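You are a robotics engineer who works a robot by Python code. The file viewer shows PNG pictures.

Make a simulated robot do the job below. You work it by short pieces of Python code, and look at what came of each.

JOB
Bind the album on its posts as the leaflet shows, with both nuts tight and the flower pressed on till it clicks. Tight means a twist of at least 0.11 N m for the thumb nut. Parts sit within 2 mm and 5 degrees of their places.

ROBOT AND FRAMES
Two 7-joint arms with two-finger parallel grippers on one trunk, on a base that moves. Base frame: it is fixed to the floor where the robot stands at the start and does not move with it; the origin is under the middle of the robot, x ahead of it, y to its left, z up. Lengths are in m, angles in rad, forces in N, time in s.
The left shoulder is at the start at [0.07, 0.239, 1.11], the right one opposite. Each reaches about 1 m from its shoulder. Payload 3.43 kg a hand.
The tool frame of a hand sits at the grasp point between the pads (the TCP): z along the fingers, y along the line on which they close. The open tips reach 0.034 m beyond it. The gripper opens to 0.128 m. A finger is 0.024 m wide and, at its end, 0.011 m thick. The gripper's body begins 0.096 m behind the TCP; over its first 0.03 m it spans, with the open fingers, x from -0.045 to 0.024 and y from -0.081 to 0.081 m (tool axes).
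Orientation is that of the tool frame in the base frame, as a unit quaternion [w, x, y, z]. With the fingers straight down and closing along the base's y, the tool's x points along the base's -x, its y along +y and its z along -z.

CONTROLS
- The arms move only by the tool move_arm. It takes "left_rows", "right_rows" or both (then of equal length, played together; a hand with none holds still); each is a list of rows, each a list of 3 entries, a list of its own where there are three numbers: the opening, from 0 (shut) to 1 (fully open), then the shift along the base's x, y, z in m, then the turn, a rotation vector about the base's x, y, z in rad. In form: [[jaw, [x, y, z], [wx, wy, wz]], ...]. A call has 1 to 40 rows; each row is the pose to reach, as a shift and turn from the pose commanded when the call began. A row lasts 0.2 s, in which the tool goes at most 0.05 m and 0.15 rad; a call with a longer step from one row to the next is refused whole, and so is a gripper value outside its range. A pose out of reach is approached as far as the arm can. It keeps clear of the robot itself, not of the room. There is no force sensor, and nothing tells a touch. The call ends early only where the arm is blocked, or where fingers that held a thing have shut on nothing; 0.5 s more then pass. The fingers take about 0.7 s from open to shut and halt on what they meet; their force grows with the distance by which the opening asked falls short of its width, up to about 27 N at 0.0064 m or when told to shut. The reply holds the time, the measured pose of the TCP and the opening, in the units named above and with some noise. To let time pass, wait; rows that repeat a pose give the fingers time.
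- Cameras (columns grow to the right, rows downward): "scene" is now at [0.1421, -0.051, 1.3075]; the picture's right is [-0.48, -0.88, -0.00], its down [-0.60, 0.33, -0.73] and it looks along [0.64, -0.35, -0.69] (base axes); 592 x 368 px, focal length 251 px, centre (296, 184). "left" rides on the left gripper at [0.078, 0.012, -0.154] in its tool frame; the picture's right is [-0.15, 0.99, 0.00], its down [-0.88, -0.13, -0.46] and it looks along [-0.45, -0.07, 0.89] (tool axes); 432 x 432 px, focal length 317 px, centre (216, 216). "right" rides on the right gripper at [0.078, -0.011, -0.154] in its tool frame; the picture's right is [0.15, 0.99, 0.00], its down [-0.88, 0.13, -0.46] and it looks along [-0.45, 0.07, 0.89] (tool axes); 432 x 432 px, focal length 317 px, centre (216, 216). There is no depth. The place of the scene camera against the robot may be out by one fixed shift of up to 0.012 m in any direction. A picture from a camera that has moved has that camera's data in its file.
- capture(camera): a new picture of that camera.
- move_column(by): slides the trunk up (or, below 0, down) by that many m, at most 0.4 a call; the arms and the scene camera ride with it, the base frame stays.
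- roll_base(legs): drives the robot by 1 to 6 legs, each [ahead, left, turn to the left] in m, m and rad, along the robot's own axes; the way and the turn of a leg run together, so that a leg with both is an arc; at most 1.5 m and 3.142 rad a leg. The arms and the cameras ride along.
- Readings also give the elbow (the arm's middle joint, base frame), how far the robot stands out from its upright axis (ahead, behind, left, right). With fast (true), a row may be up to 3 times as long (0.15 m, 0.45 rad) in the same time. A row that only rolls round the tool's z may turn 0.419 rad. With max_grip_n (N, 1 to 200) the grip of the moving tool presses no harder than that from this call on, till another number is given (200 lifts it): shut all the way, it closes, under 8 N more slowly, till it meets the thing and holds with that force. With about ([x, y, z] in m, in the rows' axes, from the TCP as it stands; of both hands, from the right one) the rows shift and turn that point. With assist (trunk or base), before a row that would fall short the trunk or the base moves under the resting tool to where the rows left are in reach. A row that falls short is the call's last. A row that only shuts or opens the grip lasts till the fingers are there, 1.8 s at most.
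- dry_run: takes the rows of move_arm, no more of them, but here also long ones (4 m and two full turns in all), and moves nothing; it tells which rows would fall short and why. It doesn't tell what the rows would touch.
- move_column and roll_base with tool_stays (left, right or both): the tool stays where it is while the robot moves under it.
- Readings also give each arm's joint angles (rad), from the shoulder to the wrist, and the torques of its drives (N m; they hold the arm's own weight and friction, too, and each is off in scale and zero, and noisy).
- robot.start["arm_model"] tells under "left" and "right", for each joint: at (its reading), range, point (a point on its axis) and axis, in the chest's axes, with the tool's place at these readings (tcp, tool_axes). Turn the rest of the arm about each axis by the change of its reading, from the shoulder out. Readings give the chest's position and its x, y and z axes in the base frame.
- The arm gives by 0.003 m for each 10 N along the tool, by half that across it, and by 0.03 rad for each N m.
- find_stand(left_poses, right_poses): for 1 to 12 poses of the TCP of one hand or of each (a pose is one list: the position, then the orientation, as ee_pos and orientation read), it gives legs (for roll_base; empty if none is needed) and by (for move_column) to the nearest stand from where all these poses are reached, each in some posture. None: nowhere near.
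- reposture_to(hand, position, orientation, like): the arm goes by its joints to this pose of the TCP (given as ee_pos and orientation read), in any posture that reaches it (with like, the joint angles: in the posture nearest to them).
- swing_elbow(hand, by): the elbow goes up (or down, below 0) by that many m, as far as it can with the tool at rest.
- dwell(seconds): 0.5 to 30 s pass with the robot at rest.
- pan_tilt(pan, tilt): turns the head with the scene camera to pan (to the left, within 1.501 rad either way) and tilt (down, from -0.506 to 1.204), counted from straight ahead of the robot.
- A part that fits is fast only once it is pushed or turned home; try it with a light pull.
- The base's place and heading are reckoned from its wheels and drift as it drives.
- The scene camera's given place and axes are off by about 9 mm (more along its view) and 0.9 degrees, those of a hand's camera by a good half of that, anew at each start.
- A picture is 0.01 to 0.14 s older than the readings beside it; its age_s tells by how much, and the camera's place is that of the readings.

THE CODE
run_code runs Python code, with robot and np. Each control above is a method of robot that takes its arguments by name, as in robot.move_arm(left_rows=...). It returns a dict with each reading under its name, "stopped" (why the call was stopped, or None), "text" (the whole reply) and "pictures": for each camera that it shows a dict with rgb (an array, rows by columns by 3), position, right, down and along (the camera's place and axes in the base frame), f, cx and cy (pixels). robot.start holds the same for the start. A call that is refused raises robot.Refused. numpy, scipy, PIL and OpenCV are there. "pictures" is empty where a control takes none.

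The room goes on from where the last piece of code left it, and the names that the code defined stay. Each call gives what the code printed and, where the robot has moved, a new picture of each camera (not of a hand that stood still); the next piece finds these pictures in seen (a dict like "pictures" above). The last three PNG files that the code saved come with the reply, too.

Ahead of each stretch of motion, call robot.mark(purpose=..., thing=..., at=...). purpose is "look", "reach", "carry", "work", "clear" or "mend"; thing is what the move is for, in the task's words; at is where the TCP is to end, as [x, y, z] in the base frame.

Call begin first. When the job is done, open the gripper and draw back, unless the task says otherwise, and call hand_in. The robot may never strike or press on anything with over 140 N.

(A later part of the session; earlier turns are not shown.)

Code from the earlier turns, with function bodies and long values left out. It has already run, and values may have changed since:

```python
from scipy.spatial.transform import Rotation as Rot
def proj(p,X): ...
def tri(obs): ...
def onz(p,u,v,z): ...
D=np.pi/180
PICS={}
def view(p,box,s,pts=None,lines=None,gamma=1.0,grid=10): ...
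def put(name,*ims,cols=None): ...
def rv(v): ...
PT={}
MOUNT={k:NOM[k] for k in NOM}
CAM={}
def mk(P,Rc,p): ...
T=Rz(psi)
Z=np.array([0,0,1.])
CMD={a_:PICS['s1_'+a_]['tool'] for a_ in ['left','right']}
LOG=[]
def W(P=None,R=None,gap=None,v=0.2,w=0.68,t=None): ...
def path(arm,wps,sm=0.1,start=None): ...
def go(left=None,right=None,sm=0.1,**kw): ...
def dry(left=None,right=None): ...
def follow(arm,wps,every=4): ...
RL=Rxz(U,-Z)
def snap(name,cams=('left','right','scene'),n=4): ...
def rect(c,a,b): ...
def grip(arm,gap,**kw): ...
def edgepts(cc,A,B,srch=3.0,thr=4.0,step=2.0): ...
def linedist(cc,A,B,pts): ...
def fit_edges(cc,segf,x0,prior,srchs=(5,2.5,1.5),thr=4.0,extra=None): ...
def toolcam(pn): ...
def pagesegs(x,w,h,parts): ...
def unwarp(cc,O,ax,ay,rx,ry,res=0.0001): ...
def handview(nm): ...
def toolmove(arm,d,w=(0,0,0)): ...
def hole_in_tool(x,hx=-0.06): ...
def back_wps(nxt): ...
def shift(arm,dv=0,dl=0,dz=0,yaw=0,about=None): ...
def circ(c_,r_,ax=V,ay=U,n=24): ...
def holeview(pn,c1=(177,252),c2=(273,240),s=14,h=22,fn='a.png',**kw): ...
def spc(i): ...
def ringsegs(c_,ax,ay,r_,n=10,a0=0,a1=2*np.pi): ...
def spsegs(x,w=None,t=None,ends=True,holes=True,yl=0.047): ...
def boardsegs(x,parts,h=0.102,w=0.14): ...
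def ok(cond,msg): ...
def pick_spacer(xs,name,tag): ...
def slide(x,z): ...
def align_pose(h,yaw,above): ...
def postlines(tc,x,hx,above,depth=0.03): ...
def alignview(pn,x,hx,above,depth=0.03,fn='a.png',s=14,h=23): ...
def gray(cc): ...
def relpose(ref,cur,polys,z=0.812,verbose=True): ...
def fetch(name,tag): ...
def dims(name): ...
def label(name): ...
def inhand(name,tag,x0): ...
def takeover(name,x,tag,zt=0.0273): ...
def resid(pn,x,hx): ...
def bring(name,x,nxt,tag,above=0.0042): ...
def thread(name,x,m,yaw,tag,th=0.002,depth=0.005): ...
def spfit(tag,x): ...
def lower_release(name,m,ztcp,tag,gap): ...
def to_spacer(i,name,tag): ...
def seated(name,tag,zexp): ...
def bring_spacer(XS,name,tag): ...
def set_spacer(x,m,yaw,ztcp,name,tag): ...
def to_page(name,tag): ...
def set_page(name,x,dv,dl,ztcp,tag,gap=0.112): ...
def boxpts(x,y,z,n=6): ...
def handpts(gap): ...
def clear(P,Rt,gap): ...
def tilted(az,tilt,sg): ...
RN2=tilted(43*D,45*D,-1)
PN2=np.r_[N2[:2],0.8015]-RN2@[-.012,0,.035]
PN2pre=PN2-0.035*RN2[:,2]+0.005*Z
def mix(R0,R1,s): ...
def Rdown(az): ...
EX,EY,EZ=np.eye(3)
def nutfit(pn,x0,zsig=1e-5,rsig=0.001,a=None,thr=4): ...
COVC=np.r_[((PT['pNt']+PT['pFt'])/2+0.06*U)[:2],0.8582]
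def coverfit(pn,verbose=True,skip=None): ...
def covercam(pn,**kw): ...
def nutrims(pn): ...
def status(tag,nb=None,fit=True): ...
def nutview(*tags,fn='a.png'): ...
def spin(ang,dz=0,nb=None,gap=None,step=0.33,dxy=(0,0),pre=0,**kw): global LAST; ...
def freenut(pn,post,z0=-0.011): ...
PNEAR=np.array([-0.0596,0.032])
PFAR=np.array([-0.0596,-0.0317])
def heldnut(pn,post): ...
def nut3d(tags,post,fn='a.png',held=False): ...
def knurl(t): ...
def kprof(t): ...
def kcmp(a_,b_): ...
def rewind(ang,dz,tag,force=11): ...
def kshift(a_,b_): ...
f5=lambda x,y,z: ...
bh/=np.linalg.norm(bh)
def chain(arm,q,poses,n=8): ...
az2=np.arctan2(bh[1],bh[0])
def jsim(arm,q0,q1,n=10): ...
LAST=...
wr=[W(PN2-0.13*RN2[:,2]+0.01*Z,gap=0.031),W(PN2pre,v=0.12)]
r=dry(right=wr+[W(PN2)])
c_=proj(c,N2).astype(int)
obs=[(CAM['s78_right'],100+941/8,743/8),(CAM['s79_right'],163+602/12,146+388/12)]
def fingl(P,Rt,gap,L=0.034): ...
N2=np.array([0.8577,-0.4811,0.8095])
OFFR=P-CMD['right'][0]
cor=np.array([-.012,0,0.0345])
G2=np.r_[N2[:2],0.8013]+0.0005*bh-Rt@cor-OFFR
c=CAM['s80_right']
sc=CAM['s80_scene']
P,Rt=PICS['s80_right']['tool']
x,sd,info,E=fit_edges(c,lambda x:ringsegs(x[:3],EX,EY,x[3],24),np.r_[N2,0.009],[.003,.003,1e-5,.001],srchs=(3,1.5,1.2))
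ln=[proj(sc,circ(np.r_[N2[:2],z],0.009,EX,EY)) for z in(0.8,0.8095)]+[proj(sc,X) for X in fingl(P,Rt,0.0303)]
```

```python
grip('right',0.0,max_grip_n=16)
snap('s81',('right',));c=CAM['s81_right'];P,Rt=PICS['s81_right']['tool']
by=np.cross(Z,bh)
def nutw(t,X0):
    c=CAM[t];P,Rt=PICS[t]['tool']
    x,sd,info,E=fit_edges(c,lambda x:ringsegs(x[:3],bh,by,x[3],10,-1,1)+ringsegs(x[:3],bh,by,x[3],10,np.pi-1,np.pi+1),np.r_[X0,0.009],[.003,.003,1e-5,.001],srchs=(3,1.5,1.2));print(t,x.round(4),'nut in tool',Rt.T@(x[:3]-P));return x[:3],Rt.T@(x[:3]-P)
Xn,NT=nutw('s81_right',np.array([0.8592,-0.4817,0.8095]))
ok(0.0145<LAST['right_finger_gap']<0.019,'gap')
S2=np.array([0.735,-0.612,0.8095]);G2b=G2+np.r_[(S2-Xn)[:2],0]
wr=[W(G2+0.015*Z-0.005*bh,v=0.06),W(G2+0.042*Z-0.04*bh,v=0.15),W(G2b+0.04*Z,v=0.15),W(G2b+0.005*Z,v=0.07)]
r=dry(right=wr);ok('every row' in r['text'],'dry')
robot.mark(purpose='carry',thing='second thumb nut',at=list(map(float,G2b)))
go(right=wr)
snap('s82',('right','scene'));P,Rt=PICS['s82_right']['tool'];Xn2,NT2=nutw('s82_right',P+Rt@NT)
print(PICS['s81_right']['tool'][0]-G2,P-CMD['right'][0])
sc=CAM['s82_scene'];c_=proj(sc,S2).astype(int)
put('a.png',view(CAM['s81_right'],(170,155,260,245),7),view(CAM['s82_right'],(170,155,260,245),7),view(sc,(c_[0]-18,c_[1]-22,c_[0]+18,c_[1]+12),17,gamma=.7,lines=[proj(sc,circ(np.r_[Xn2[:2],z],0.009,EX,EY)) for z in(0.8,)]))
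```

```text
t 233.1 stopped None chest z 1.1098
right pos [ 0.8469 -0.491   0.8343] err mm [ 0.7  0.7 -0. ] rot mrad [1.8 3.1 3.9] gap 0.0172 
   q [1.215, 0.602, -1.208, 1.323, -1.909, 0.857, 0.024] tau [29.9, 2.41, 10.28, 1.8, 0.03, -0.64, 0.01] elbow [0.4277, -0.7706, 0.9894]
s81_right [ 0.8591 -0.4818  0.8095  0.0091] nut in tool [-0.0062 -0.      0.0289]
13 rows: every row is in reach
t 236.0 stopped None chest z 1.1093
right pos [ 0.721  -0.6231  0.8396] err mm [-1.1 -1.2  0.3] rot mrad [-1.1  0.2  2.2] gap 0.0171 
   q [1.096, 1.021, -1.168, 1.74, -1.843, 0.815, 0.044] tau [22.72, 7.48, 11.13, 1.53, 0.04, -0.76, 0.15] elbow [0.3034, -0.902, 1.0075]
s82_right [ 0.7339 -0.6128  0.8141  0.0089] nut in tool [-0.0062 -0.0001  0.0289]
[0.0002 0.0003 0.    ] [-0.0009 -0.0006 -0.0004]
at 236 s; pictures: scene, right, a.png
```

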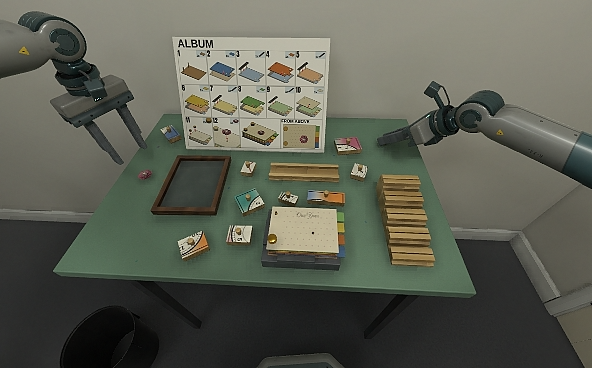

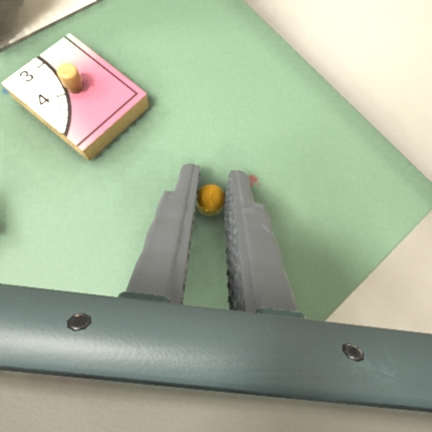

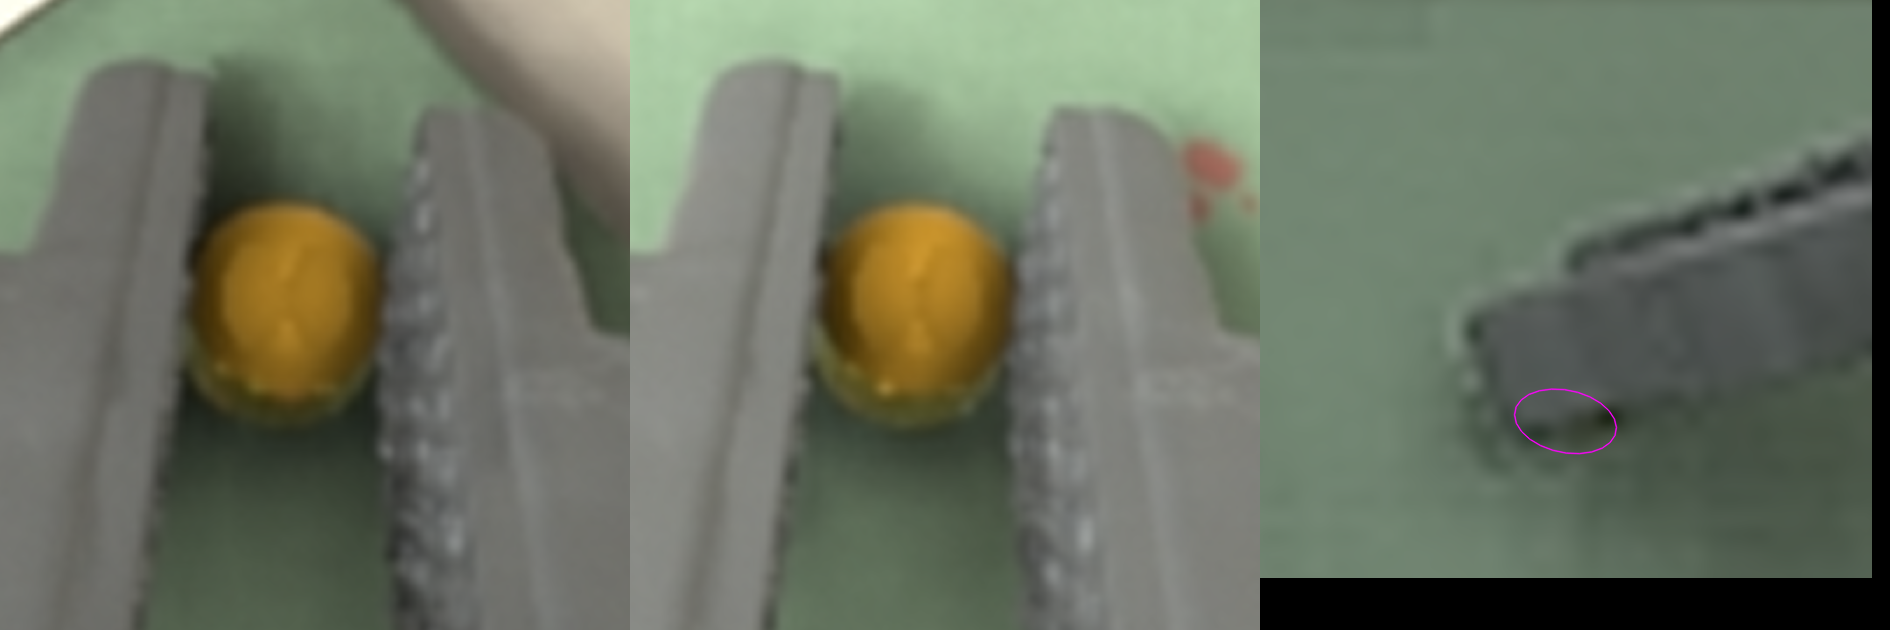

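```python
go(right=[W(G2b+0.0002*Z,v=0.02)])
snap('s83',('right',));P,Rt=PICS['s83_right']['tool'];Xn3,NT3=nutw('s83_right',P+Rt@NT)
grip('right',0.031,quiet=True)
snap('s84',('right',));P,Rt=PICS['s84_right']['tool'];Xn4,NT4=nutw('s84_right',P+Rt@NT)
OFFR=(PICS['s84_right']['tool'][0]+PICS['s83_right']['tool'][0])/2-CMD['right'][0];print('OFFR',OFFR)
Xc=(Xn3+Xn4)/2-OFFR
RV2=Rdown(az2);w_=Rot.from_matrix(RV2@RN2.T).as_rotvec();wr=[]
for s,h in((0.15,0.006),(0.5,0.009),(0.8,0.009),(1,0.0065)):
    R_=rv(w_*s)@RN2;ref=NT*(1-s)+np.array([0,0,0.028])*s
    P_=Xc-R_@ref;P_[2]=0.8+h-(R_@cor)[2];wr.append(W(P_,R_,v=0.06,w=0.55))
print([round((P_+R_@cor)[2],4) for P_,R_,j in path('right',wr)],wr[-1]['P'])
r=dry(right=wr);ok('every row' in r['text'],'dry')
robot.mark(purpose='reach',thing='second thumb nut',at=[float(Xc[0]),float(Xc[1]),0.838])
go(right=wr)
snap('s85',('right','scene'));P,Rt=PICS['s85_right']['tool'];Xn5,NT5=nutw('s85_right',Xn4)
print(tri([(CAM['s84_right'],*proj(CAM['s84_right'],Xn4)),(CAM['s85_right'],*proj(CAM['s85_right'],Xn5))]),P)
sc=CAM['s85_scene'];c_=proj(sc,S2).astype(int)
put('a.png',view(CAM['s84_right'],(170,145,260,235),7),view(CAM['s85_right'],(170,145,260,235),7,lines=[proj(CAM['s85_right'],circ(np.r_[Xn5[:2],z],0.009,EX,EY)) for z in(0.8,Xn5[2])]),view(sc,(c_[0]-18,c_[1]-22,c_[0]+18,c_[1]+12),17,gamma=.7,lines=[proj(sc,circ(np.r_[Xn5[:2],z],0.009,EX,EY)) for z in(0.8,)]+[proj(sc,X) for X in fingl(P,Rt,0.0303)]))
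```

```text
t 237.1 stopped None chest z 1.1092
right pos [ 0.7224 -0.6221  0.8352] err mm [ 0.3 -0.2  0.7] rot mrad [0.1 2.5 3.2] gap 0.0171 
   q [1.089, 1.019, -1.169, 1.737, -1.845, 0.808, 0.04] tau [21.44, 6.8, 11.39, 0.91, -0.02, -0.81, 0.04] elbow [0.3009, -0.9073, 1.0046]
s83_right [ 0.7351 -0.6119  0.809   0.009 ] nut in tool [-0.0062 -0.0002  0.0289]
s84_right [ 0.7352 -0.6125  0.8101  0.009 ] nut in tool [-0.0067  0.0004  0.0284]
OFFR [ 0.0004  0.0004 -0.0001]
[np.float64(0.8021), np.float64(0.8047), np.float64(0.8065), np.float64(0.8076), np.float64(0.8086), np.float64(0.8088), np.float64(0.8087), np.float64(0.8078), np.float64(0.8067), np.float64(0.8065)] [ 0.7347 -0.6126  0.841 ]
10 rows: every row is in reach
t 240.1 stopped None chest z 1.1092
right pos [ 0.7332 -0.6127  0.8416] err mm [-1.5 -0.1  0.6] rot mrad [-3.8 -1.3  4.7] gap 0.0311 
   q [1.428, 0.625, -1.375, 1.255, -1.723, 1.637, -0.024] tau [29.67, 1.08, 9.85, 0.27, 0.11, 0.04, 0.11] elbow [0.438, -0.7832, 1.0641]
s85_right [ 0.7346 -0.6125  0.8101  0.009 ] nut in tool [0.0006 0.0011 0.0317]
(array([ 0.7349, -0.6125,  0.8106]), [array([-0.3, -0. ]), array([0.3, 0. ])]) [ 0.7334 -0.6118  0.8417]
at 240 s; pictures: scene, right, a.png
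```

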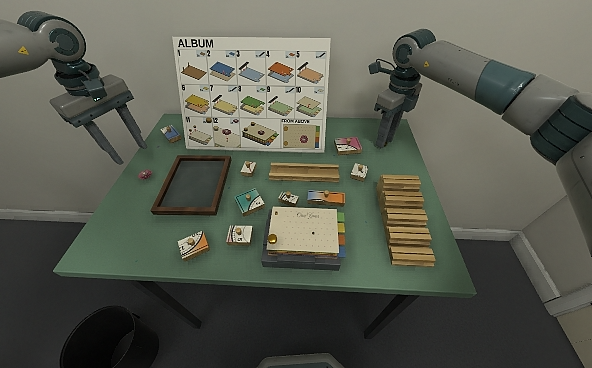

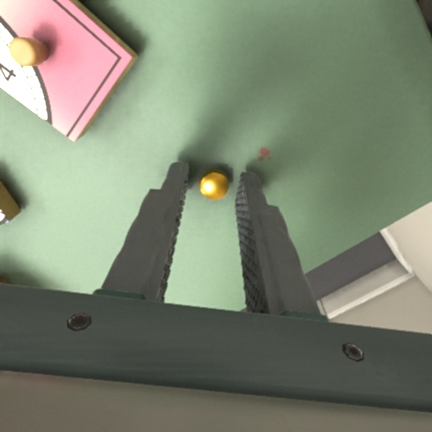

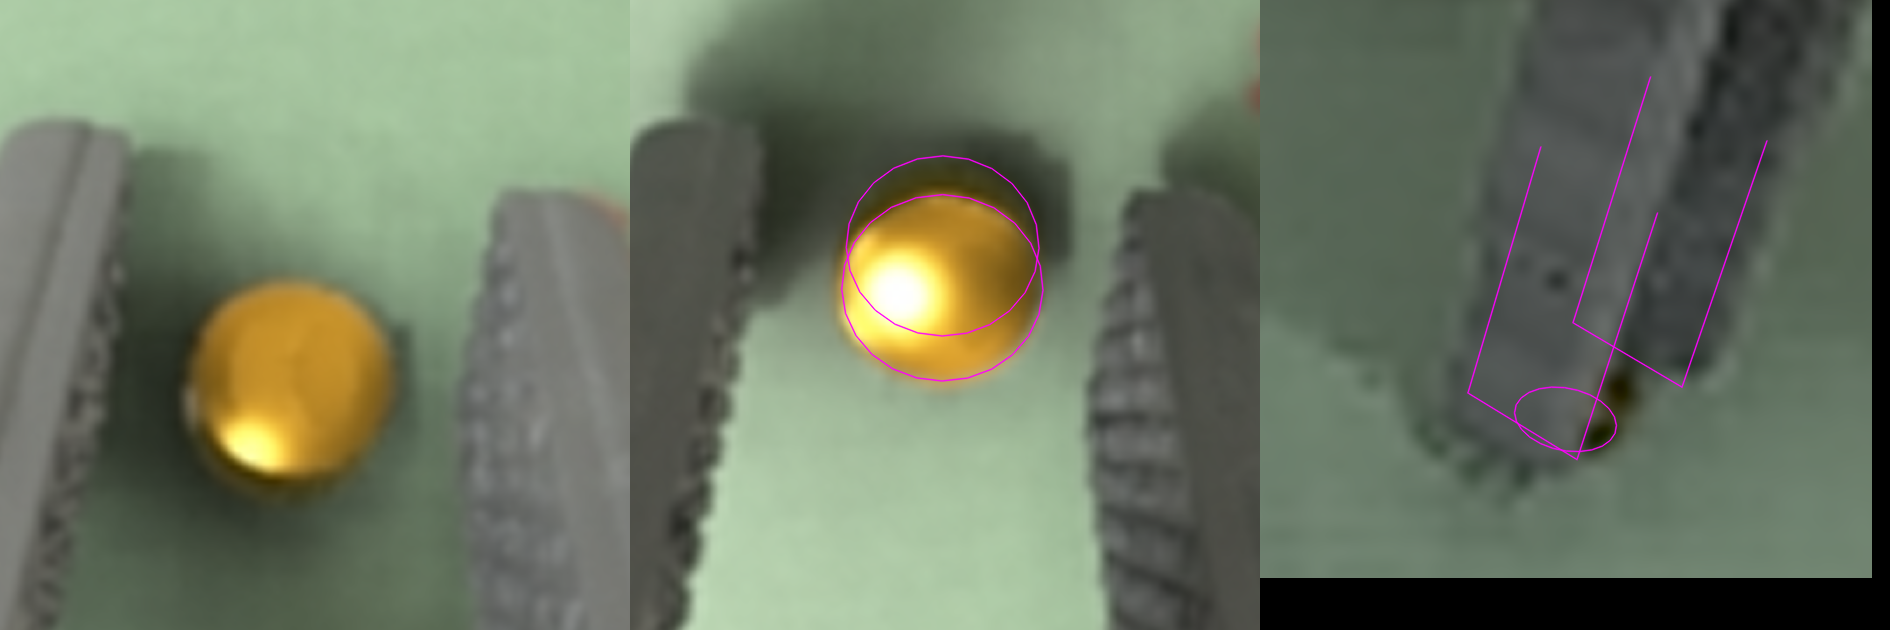

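```python
go(right=[W(*toolmove('right',[0.0007,0.0009,0.0036]),v=0.02)])
grip('right',0.0,max_grip_n=16)
snap('s86',('right',));x2,E=nutfit('s86_right',[0,0,0.028,0.009],a=1.0);print(PICS['s86_right']['tool'][0]);tc=toolcam('s86_right')
put('a.png',view(tc,(180,155,245,220),10,gamma=.7),view(tc,(180,155,245,220),10,gamma=.7,pts=E,lines=[proj(tc,circ(np.r_[x2[:2],z],0.009,EX,EY)) for z in(0.028,0.0375)]+[proj(tc,X) for X in fingl(np.zeros(3),np.eye(3),0.018)]))
P0,R0=CMD['right'];PA=PT['pFt']+(0.0375+0.010)*Z;aA=252*D
az_=lambda s:Rdown(az2+(aA-az2)*s)
wr=[W(P0+0.02*Z,v=0.08),W(np.r_[(P0+(PA-P0)*0.08)[:2],0.92],az_(0.12)),W(np.r_[(P0+(PA-P0)*0.5)[:2],0.965],az_(0.52)),W(np.r_[PA[:2],0.95],az_(0.94)),W(PA,az_(1),v=0.07)]
follow('right',wr);r=dry(right=wr)
```

```text
t 241.2 stopped None chest z 1.1088
right pos [ 0.7344 -0.612   0.8367] err mm [-1.4  0.9 -0.7] rot mrad [-1.9 -0.6  2.8] gap 0.0311 
   q [1.422, 0.621, -1.375, 1.246, -1.724, 1.63, -0.03] tau [29.59, 1.38, 10.16, 0.8, -0.09, -0.06, 0.12] elbow [0.4402, -0.7788, 1.0594]
t 241.9 stopped None chest z 1.1088
right pos [ 0.7346 -0.6121  0.8364] err mm [-1.2  0.8 -1. ] rot mrad [-3.2  3.2  2.8] gap 0.0176 
   q [1.422, 0.62, -1.375, 1.243, -1.724, 1.632, -0.031] tau [29.43, 1.52, 9.03, 0.22, 0.05, 0.03, 0.06] elbow [0.4402, -0.7788, 1.0594]
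nut [-1.05  0.2  28.    8.79] [0.05 0.09 0.01 0.04]
[ 0.7345 -0.6117  0.8363]
0 [ 0.736 -0.613  0.84 ] [ 1.42  0.61 -1.38  1.22 -1.72  1.62 -0.04] 0.0 0.38 [ 0.44 -0.77  1.06]
4 [ 0.719 -0.593  0.905] [ 1.53  0.62 -1.4   1.32 -1.64  1.7  -0.3 ] 0.0 0.31 [ 0.44 -0.78  1.1 ]
8 [ 0.681 -0.549  0.933] [ 1.58  0.63 -1.44  1.49 -1.57  1.71 -0.65] 0.0 0.29 [ 0.44 -0.78  1.12]
12 [ 0.64  -0.5    0.948] [ 1.63  0.6  -1.46  1.64 -1.51  1.71 -1.  ] 0.0 0.3 [ 0.44 -0.77  1.14]
16 [ 0.599 -0.452  0.964] [ 1.68  0.56 -1.48  1.76 -1.45  1.7  -1.35] 0.0 0.31 [ 0.45 -0.75  1.15]
20 [ 0.553 -0.398  0.96 ] [ 1.69  0.48 -1.5   1.87 -1.43  1.66 -1.69] 0.0 0.35 [ 0.47 -0.72  1.16]
24 [ 0.507 -0.344  0.955] [ 1.7   0.37 -1.51  1.95 -1.41  1.63 -2.03] 0.0 0.38 [ 0.48 -0.68  1.17]
28 [ 0.462 -0.291  0.949] [ 1.71  0.25 -1.51  2.   -1.41  1.6  -2.38] 0.0 0.41 [ 0.49 -0.63  1.17]
32 [ 0.458 -0.287  0.912] [ 1.66  0.24 -1.56  2.01 -1.48  1.56 -2.62] 0.0 0.38 [ 0.5  -0.62  1.15]
33 rows: right hand would fall short: row 27, 28 (row 27: joint 3, 7 at its end (1 is at the shoulder); short by 0.001 m and 0.244 rad; another posture of the arm reaches the last pose; with assist the robot looks for a place from which the rows are in reach)
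at 242 s; pictures: scene, right, a.png
```

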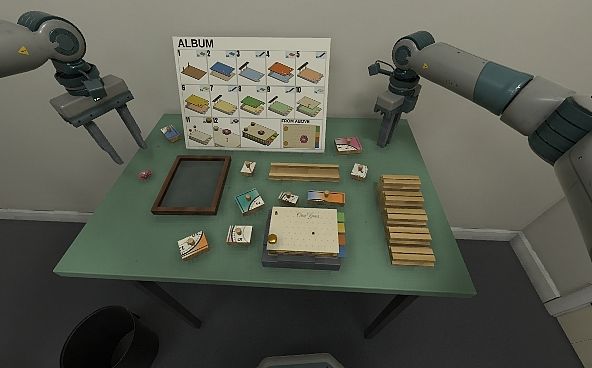

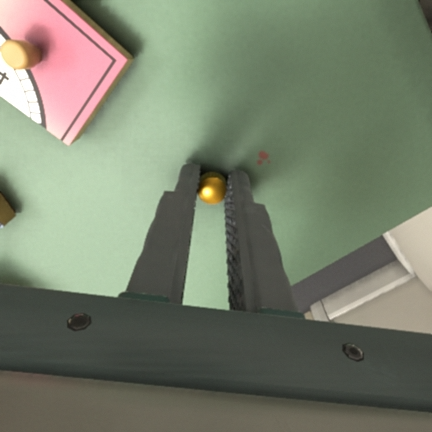

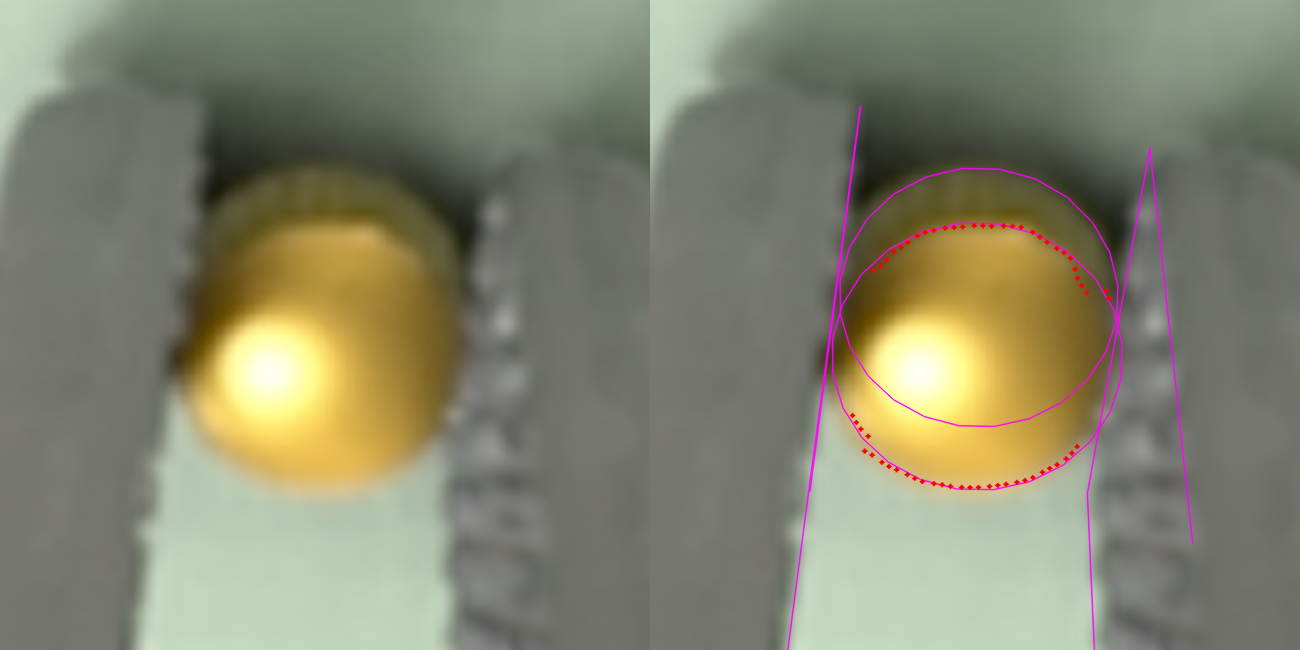

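```python
def torows(arm,pp):
    P0_,R0_=CMD[arm];out=[];prev=np.zeros(3)
    for P,Rm,j in pp:
        w=Rot.from_matrix(Rm@R0_.T).as_rotvec();n=np.linalg.norm(w)
        if n>1e-6:
            w2=w-2*np.pi*w/n
            if np.linalg.norm(w2-prev)<np.linalg.norm(w-prev): w=w2
        prev=w;out.append([j,[float(x) for x in P-P0_],[float(x) for x in w]])
    return out
def covercam(pn,**kw):
    C,Rc,pts=coverfit(pn,**kw);m=MOUNT[PICS[pn]['cam']];return mk(Rc.T@(m[0]-C),Rc.T@m[1],PICS[pn]),C,Rc,pts
NBR=np.array([-0.0005,0.0001,0.0363])
def statusA(arm,tag,nb,fit=True):
    snap(tag,(arm,));pn=tag+'_'+arm;C,Rc,pts=coverfit(pn)
    b_=Rc.T@(nb-C);cm=RL.T@(CMD[arm][0]+CMD[arm][1]@nb-COVC)
    print('grip point in cover frame',np.round(b_*1e3,2),'minus cmd',np.round((b_-cm)*1e3,2),'tilt',np.round((Rc.T@EZ)[:2]*1e3,1),'yaw vs cmd',round(Rot.from_matrix(RL@Rc.T@CMD[arm][1].T).as_rotvec()[2]*1e3,1),'gap',LAST[arm+'_finger_gap'],'tau',LAST[arm+'_joint torques'])
    if fit: nutfit(pn,[nb[0],0.0002,nb[2]-0.0095,0.0089],a=1.0)
    return b_
r=dry(right=wr);ok('every row' in r['text'],'dry')
robot.mark(purpose='carry',thing='second thumb nut',at=list(map(float,PT['pFt']+0.034*Z)))
go(right=wr)
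b_=statusA('right','s87',NBR);print(PFAR);snap('s87',('scene',))
cc,C,Rc,pts=covercam('s87_right')
put('a.png',view(cc,(60,20,380,260),4,pts=pts,lines=[proj(cc,rect(np.zeros(3),.07*EX,.051*EY))]+[proj(cc,circ(np.r_[PFAR,z],0.002,EX,EY)) for z in(0,-0.0062)]))
```

```text
33 rows: every row is in reach
t 249.1 stopped None chest z 1.11
right pos [ 0.4582 -0.2854  0.9117] err mm [ 0.1  1.1 -0.5] rot mrad [1.6 1.2 3.2] gap 0.0172 
   q [1.562, 0.229, -1.447, 2.019, -1.529, 1.682, -2.604] tau [25.57, 0.36, 9.5, -1.57, -0.13, 0.11, 0.16] elbow [0.4986, -0.6198, 1.1104]
cover s87_right dots 0 err None dx [-0.4  0.3 -0.3  0.8  0.3  3.1] sd [0.12 0.05 0.13 2.91 2.37 0.96]
grip point in cover frame [-61.42 -31.82 -16.83] minus cmd [-0.81  0.12  0.9 ] tilt [-2.3  1.9] yaw vs cmd 4.7 gap 0.0172 tau [25.57, 0.36, 9.5, -1.57, -0.13, 0.11, 0.16]
nut [-0.71 -0.22 26.8   8.78] [0.04 0.06 0.01 0.03]
[-0.0596 -0.0317]
cover s87_right dots 0 err None dx [-0.4  0.3 -0.3  0.8  0.3  3.1] sd [0.12 0.05 0.13 2.91 2.37 0.96]
at 249 s; pictures: scene, right, a.png
```

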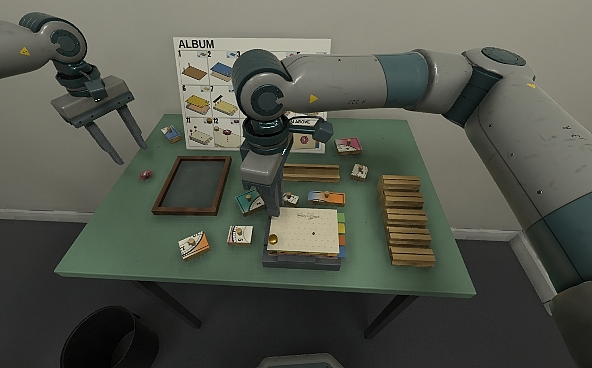

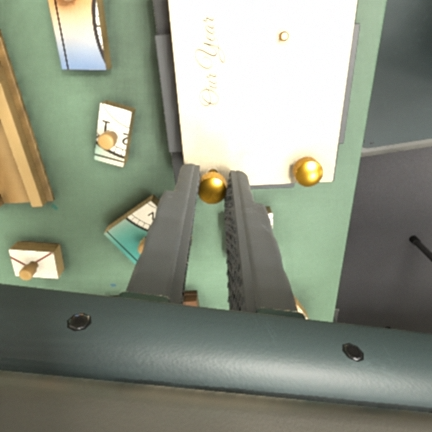

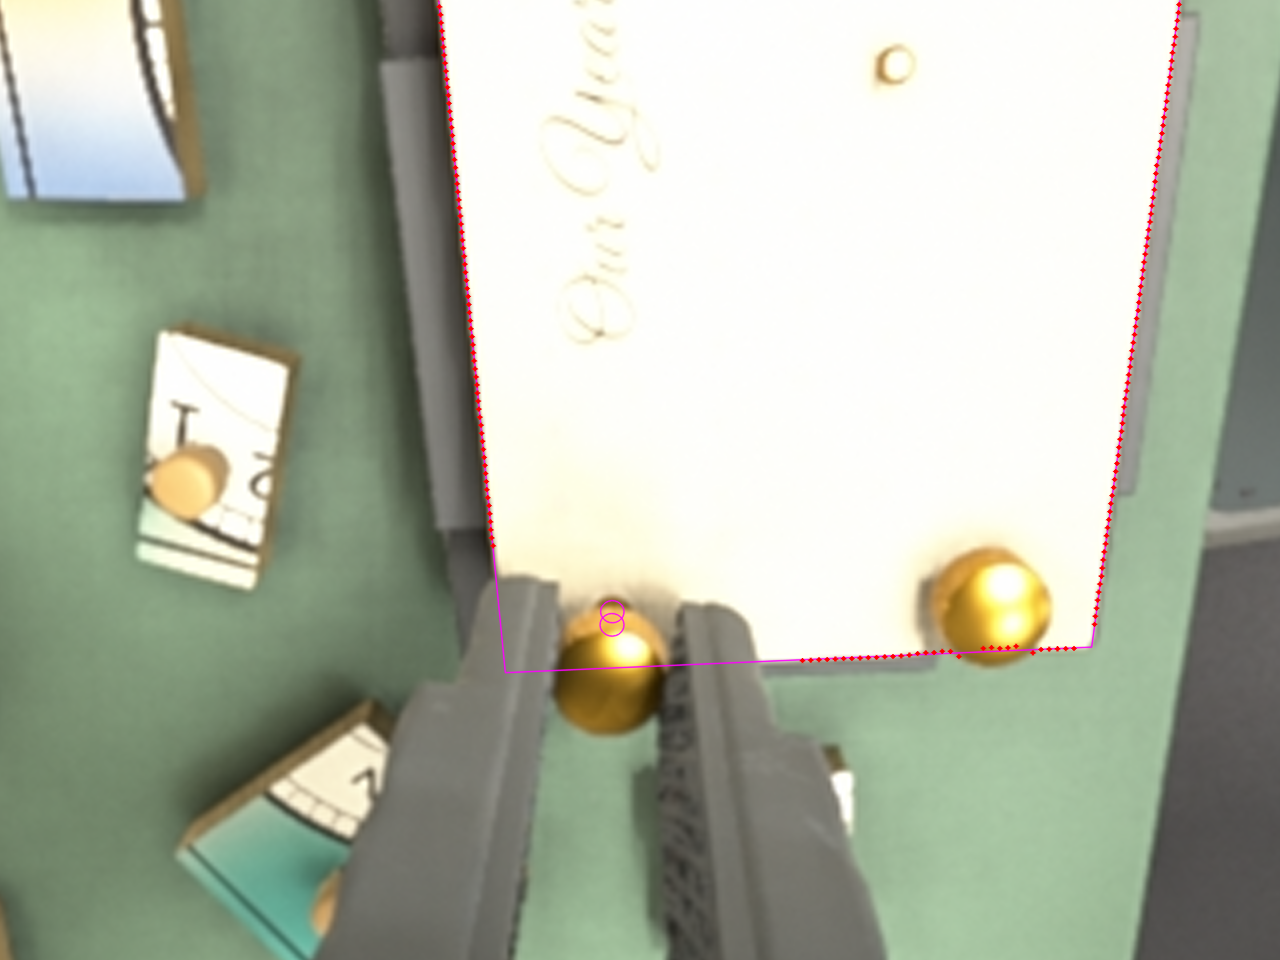

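```python
sc=CAM['s87_scene'];P,Rt=PICS['s87_right']['tool'];c=CAM['s87_right'];Xb=P+Rt@NBR;print('nut bottom',Xb,'rel post (V,-U,Z)',(Xb-PT['pFt'])@T*1e3,COVC,RL.T@(PT['pFt']-COVC),RL.T@(PT['pNt']-COVC))
c_=proj(sc,PT['pFt']).astype(int);bx=(c_[0]-16,c_[1]-20,c_[0]+16,c_[1]+12)
ln=[proj(sc,circ(np.r_[PT['pFt'][:2],z],0.002,EX,EY)) for z in(0.8585,0.8647)]+[proj(sc,X) for X in fingl(P,Rt,0.018)+fingl(P,Rt,0.038)]+[proj(sc,circ(Xb,.009,EX,EY))]
tc=toolcam('s87_right')
put('a.png',view(sc,bx,18),view(sc,bx,18,lines=ln),view(CAM['s86_scene'] if 's86_scene' in CAM else CAM['s85_scene'],bx,18,lines=[proj(CAM['s85_scene'],circ(np.r_[PT['pFt'][:2],z],0.002,EX,EY)) for z in(0.8585,0.8647)]),
 view(cc,(188,158,236,206),12,gamma=1.3),view(cc,(188,158,236,206),12,gamma=1.3,lines=[proj(cc,circ(np.r_[PFAR,0],0.0027,EX,EY))]+[proj(tc,circ(np.r_[NBR[:2],z],0.009,EX,EY)) for z in(0.0268,0.0363)]),view(cc,(284,146,332,194),12,gamma=1.3,lines=[proj(cc,circ(np.r_[PNEAR,z],0.009,EX,EY)) for z in(0,-0.0096)]),cols=3)
```

```text
nut bottom [ 0.4581 -0.2848  0.8753] rel post (V,-U,Z) [-0.1919  1.684  10.5566] [ 0.4197 -0.3427  0.8582] [-0.0601 -0.0319 -0.0065] [-0.0599  0.0319 -0.0065]
at 249 s; pictures: a.png
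```

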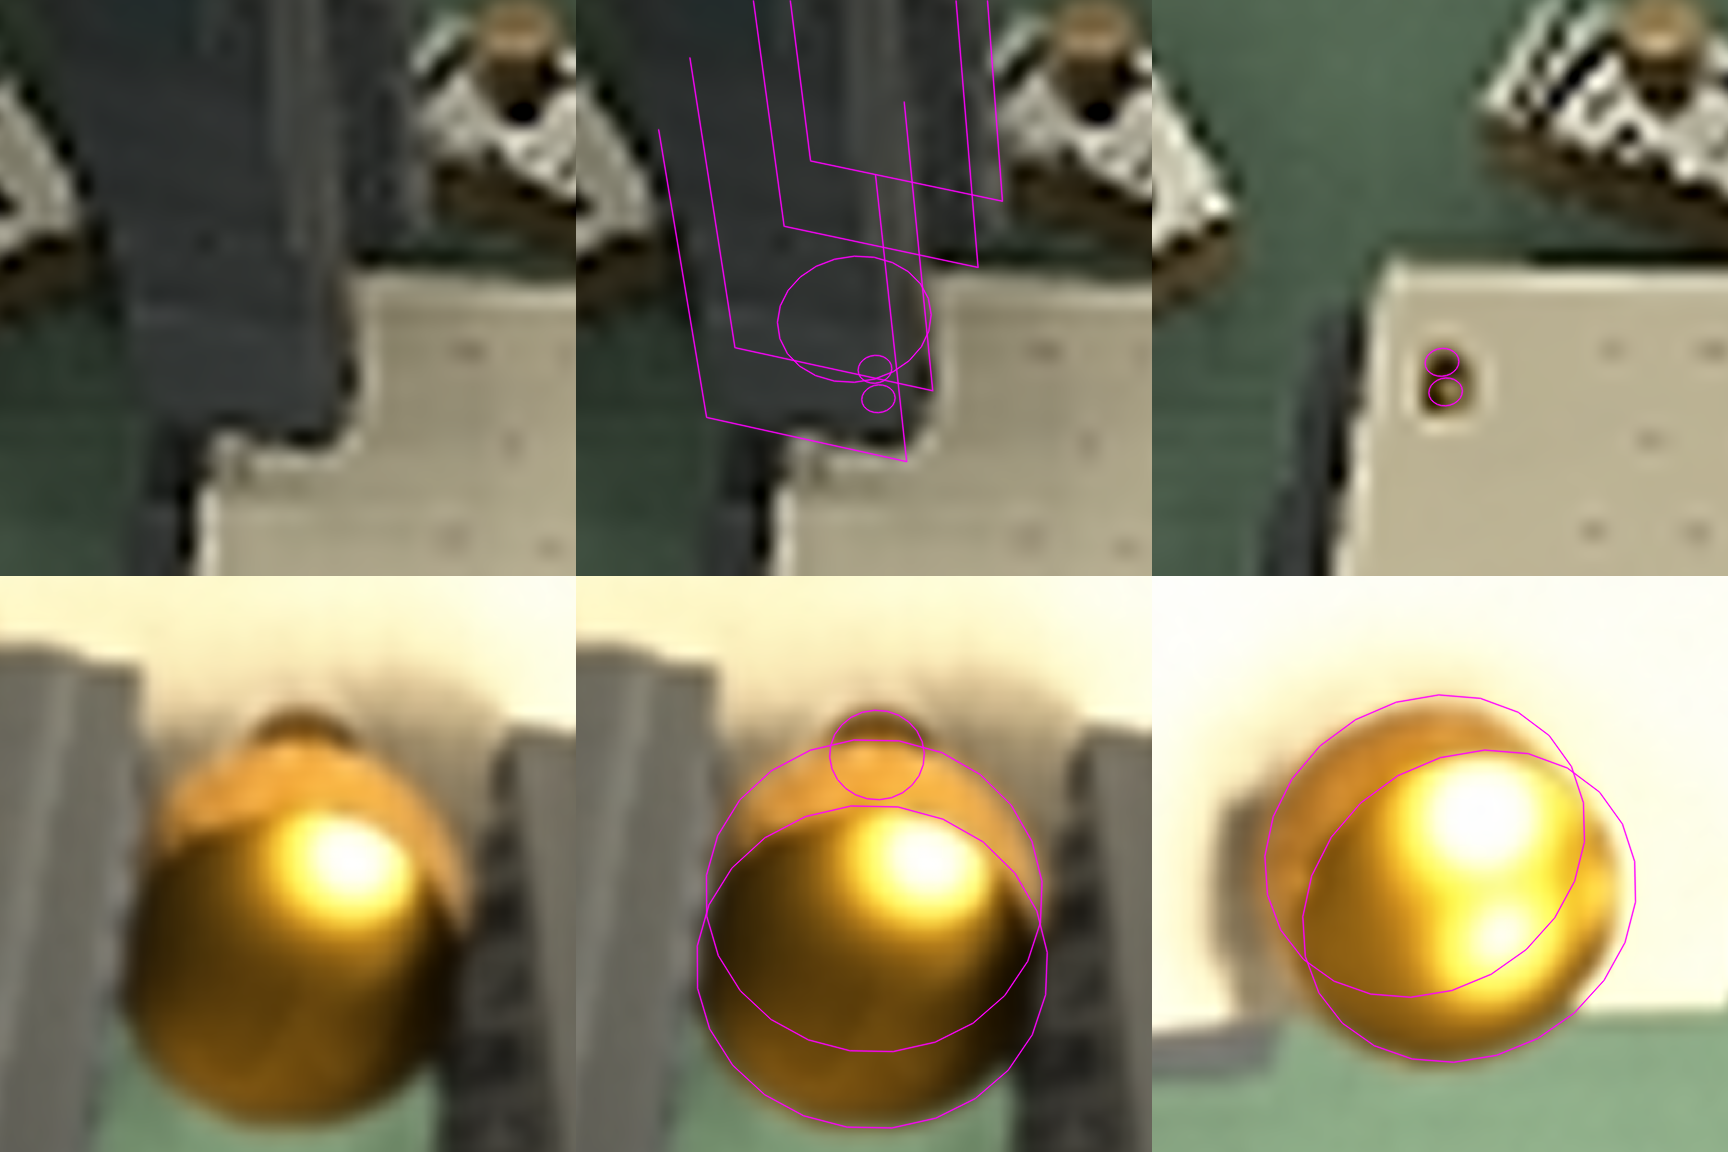

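```python
NBR=np.array([-0.0007,-0.0001,0.0363])
go(right=[W(*shift('right',0,-0.0018,-0.008),v=0.025)])
b_=statusA('right','s88',NBR);P,Rt=PICS['s88_right']['tool'];print('rel post (V,-U,Z)',(P+Rt@NBR-PT['pFt'])@T*1e3)
def covview(pn,fn='a.png',box=(150,120,350,230),s=7):
    cc,C,Rc,pts=covercam(pn,verbose=False)
    put(fn,view(cc,box,s,pts=pts,lines=[proj(cc,rect(np.zeros(3),.07*EX,.051*EY))]+[proj(cc,circ(np.r_[p,z],0.009,EX,EY)) for z in(0,-0.0096) for p in (PNEAR,PFAR)]))
covview('s88_right')
```

```text
t 250.4 stopped None chest z 1.11
right pos [ 0.4588 -0.2866  0.9058] err mm [0.9 1.7 1.6] rot mrad [0.  0.  0.4] gap 0.0172 
   q [1.55, 0.232, -1.457, 2.023, -1.545, 1.676, -2.604] tau [24.89, 0.56, 10.88, -0.63, -0.01, 0.08, 0.07] elbow [0.4967, -0.6219, 1.1046]
cover s88_right dots 2 err 0.44 dx [-0.5  0.3 -1.   2.4  2.8  3.2] sd [0.08 0.04 0.12 2.81 2.21 0.82]
grip point in cover frame [-60.3  -32.23  -9.06] minus cmd [-1.34 -0.06  0.66] tilt [-3.3  2.5] yaw vs cmd 3.5 gap 0.0172 tau [24.89, 0.56, 10.88, -0.63, -0.01, 0.08, 0.07]
nut [-0.71 -0.22 26.8   8.77] [0.04 0.07 0.01 0.04]
rel post (V,-U,Z) [0.2421 0.6384 3.4253]
at 250 s; pictures: scene, right, a.png
```

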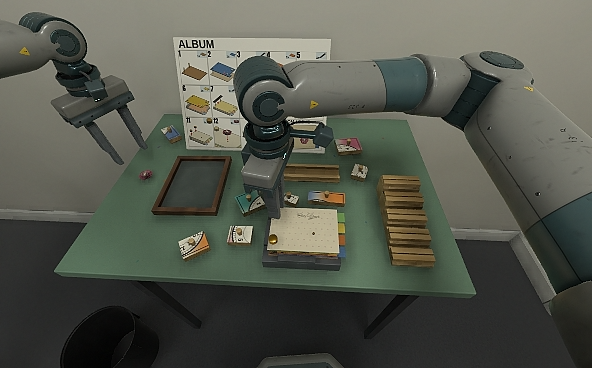

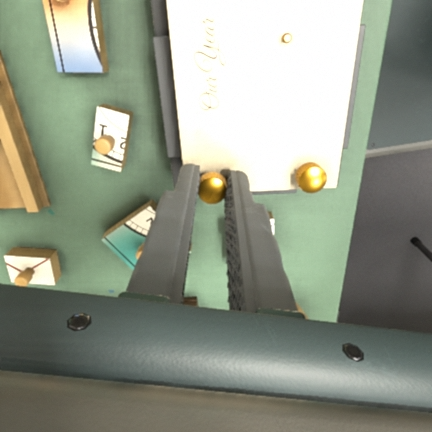

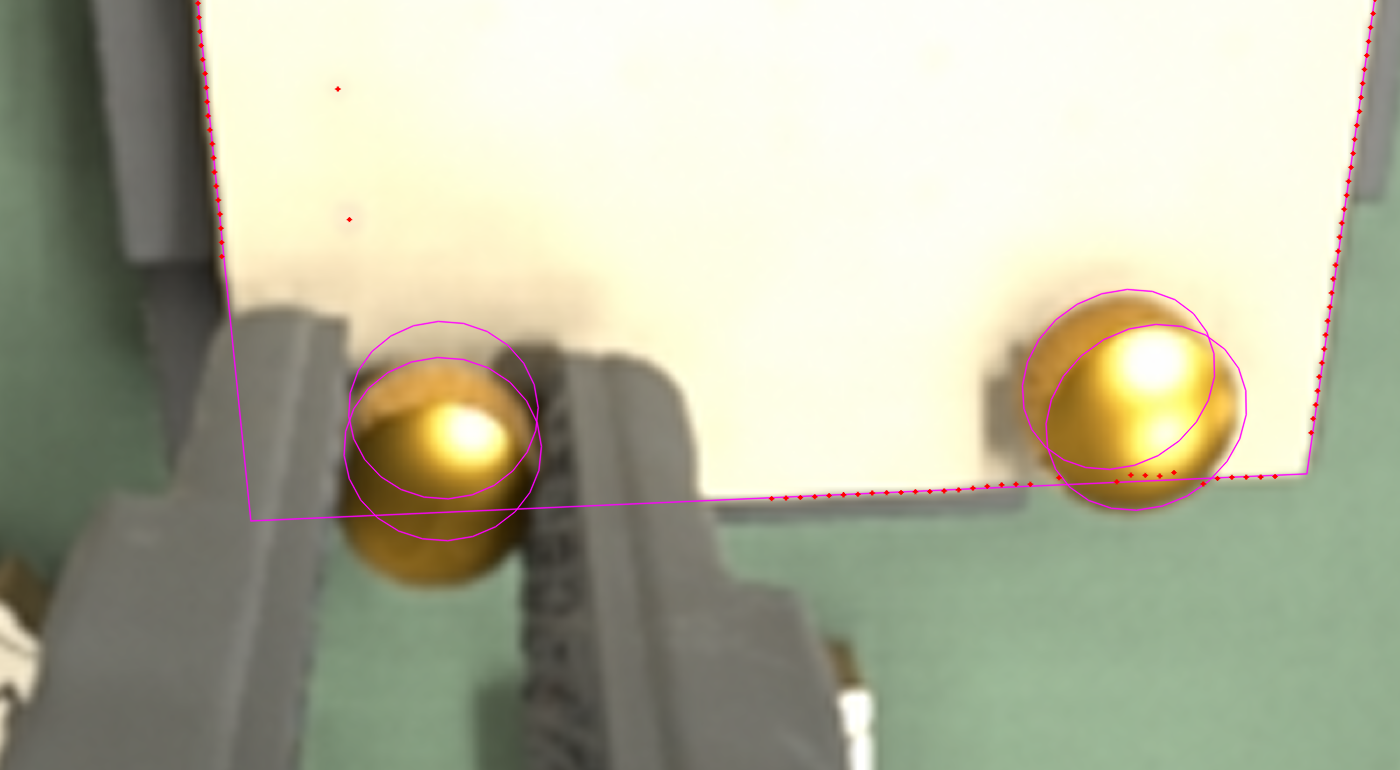

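```python
for r_,cm in LOG:
    if 160<r_['time']<211 and abs(cm['left'][0][0]-0.397)<0.005: print(r_['time'],'cmd z',round(cm['left'][0][2],4),'z',r_['left_ee_pos'][2],'bottom above cover',round((r_['left_ee_pos'][2]-0.0375-0.8585)*1e3,1),'j7',r_['left_joint angles'][6],'gap',r_['left_finger_gap'],r_['left_joint torques'])
go(right=[W(*shift('right',-0.0004,-0.0006,-0.002),v=0.01),W(*shift('right',-0.0004,-0.0006,-0.0052),v=0.008)])
b_=statusA('right','s89',NBR);P,Rt=PICS['s89_right']['tool'];print('rel post (V,-U,Z)',(P+Rt@NBR-PT['pFt'])@T*1e3)
covview('s89_right')
```

```text
160.3 cmd z 0.8978 z 0.8995 bottom above cover 3.5 j7 -2.658 gap 0.0169 [23.66, 0.93, 4.38, 0.56, 0.5, -0.44, -0.05]
161.6 cmd z 0.8978 z 0.8991 bottom above cover 3.1 j7 -2.658 gap 0.0282 [24.87, -0.02, 5.68, -0.19, 0.28, -0.59, -0.03]
165.1 cmd z 0.8978 z 0.8984 bottom above cover 2.4 j7 2.735 gap 0.0282 [24.85, 0.81, 5.07, -0.16, 0.24, -0.55, 0.02]
166.1 cmd z 0.8978 z 0.8991 bottom above cover 3.1 j7 2.733 gap 0.0174 [24.86, 1.4, 5.0, -0.77, 0.34, -0.68, -0.06]
168.6 cmd z 0.8968 z 0.898 bottom above cover 2.0 j7 0.072 gap 0.0174 [25.05, 0.53, 5.97, 0.05, 0.33, -0.6, -0.05]
171.1 cmd z 0.8964 z 0.899 bottom above cover 3.0 j7 -2.663 gap 0.0172 [24.37, -0.79, 5.69, 0.3, 0.02, -1.29, -0.04]
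172.2 cmd z 0.8964 z 0.897 bottom above cover 1.0 j7 -2.658 gap 0.0279 [24.97, 1.33, 5.27, 1.28, 0.33, -0.48, 0.0]
174.2 cmd z 0.8964 z 0.8981 bottom above cover 2.1 j7 0.072 gap 0.0279 [25.24, 0.55, 4.42, 0.3, 0.58, -0.54, 0.01]
176.3 cmd z 0.8964 z 0.898 bottom above cover 2.0 j7 2.731 gap 0.0279 [24.25, 1.15, 4.75, -0.37, 0.47, -0.54, 0.03]
177.3 cmd z 0.8976 z 0.8979 bottom above cover 1.9 j7 2.733 gap 0.0243 [24.57, 1.27, 4.48, -0.88, 0.46, -0.51, -0.07]
178.1 cmd z 0.8976 z 0.8984 bottom above cover 2.4 j7 2.738 gap 0.0175 [23.93, 0.76, 3.6, -0.19, 0.38, -0.51, 0.06]
180.6 cmd z 0.897 z 0.898 bottom above cover 2.0 j7 0.08 gap 0.0175 [23.43, 0.96, 4.64, 0.81, 0.36, -0.45, -0.01]
183.1 cmd z 0.8964 z 0.8975 bottom above cover 1.5 j7 -2.66 gap 0.0175 [23.93, 0.38, 5.59, 0.04, 0.24, -1.11, -0.02]
183.9 cmd z 0.8964 z 0.8975 bottom above cover 1.5 j7 -2.754 gap 0.0175 [23.62, 0.17, 5.08, 0.71, 0.12, -0.99, -0.03]
184.5 cmd z 0.8964 z 0.8979 bottom above cover 1.9 j7 -2.756 gap 0.0274 [25.53, 0.75, 5.64, 0.97, 0.47, -0.52, -0.03]
188.1 cmd z 0.8973 z 0.8987 bottom above cover 2.7 j7 2.744 gap 0.0274 [25.03, 1.03, 4.05, 0.01, 0.37, -0.53, 0.02]
189.0 cmd z 0.8973 z 0.8983 bottom above cover 2.3 j7 2.738 gap 0.017 [25.26, 0.87, 4.79, 0.1, 0.51, -0.41, -0.07]
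191.5 cmd z 0.8969 z 0.8983 bottom above cover 2.3 j7 0.075 gap 0.017 [25.61, -0.16, 5.9, -1.06, 0.12, -1.17, -0.03]
194.0 cmd z 0.8965 z 0.8979 bottom above cover 1.9 j7 -2.662 gap 0.017 [25.61, 0.4, 5.21, 0.54, 0.38, -0.55, -0.06]
194.8 cmd z 0.8965 z 0.8979 bottom above cover 1.9 j7 -2.744 gap 0.017 [25.43, 0.73, 6.16, 0.83, 0.32, -0.56, -0.06]
195.3 cmd z 0.8965 z 0.8982 bottom above cover 2.2 j7 -2.747 gap 0.0272 [24.67, 0.92, 4.85, 0.6, 0.41, -0.54, -0.05]
198.8 cmd z 0.8971 z 0.8978 bottom above cover 1.8 j7 2.74 gap 0.0272 [24.51, 0.99, 4.19, -0.89, 0.48, -0.41, 0.12]
200.1 cmd z 0.8971 z 0.8974 bottom above cover 1.4 j7 2.745 gap 0.0176 [24.8, 0.66, 3.47, 0.02, 0.37, -0.5, -0.06]
202.7 cmd z 0.8968 z 0.8969 bottom above cover 0.9 j7 0.077 gap 0.0172 [24.55, 1.12, 5.94, 0.32, 0.35, -0.71, 0.05]
205.3 cmd z 0.8965 z 0.8974 bottom above cover 1.4 j7 -2.662 gap 0.0173 [24.63, 0.98, 5.49, 0.44, 0.43, -0.58, 0.03]
206.0 cmd z 0.8965 z 0.8975 bottom above cover 1.5 j7 -2.744 gap 0.0173 [24.52, 0.07, 6.08, -0.12, 0.16, -0.76, -0.06]
208.1 cmd z 0.8965 z 0.8975 bottom above cover 1.5 j7 -2.812 gap 0.0169 [24.54, 0.31, 6.36, 0.81, 0.17, -0.94, -0.13]
210.1 cmd z 0.8965 z 0.8975 bottom above cover 1.5 j7 -2.939 gap 0.0168 [24.37, 0.14, 6.2, 1.67, 0.66, -0.8, -0.11]
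210.6 cmd z 0.8965 z 0.8977 bottom above cover 1.7 j7 -2.939 gap 0.0266 [24.69, 0.95, 5.77, 0.18, 0.37, -0.51, -0.06]
t 251.9 stopped None chest z 1.11
right pos [ 0.4568 -0.2886  0.8999] err mm [-0.7  0.3  0.9] rot mrad [0.  0.  0.4] gap 0.0172 
   q [1.543, 0.236, -1.463, 2.03, -1.555, 1.672, -2.602] tau [24.93, -0.69, 9.69, -0.85, 0.25, 0.17, 0.08] elbow [0.4953, -0.6236, 1.1016]
cover s89_right dots 5 err 0.37 dx [ 0.1  0.5 -0.4  2.6  1.3 -1.1] sd [0.06 0.04 0.12 2.8  1.98 0.76]
grip point in cover frame [-59.18 -32.27  -4.18] minus cmd [-0.82 -0.5   0.35] tilt [-2.5  2.5] yaw vs cmd -2.0 gap 0.0172 tau [24.93, -0.69, 9.69, -0.85, 0.25, 0.17, 0.08]
nut [-0.72 -0.26 26.8   8.77] [0.04 0.07 0.01 0.04]
rel post (V,-U,Z) [-0.2598 -0.8747 -1.9698]
at 252 s; pictures: scene, right, a.png
```

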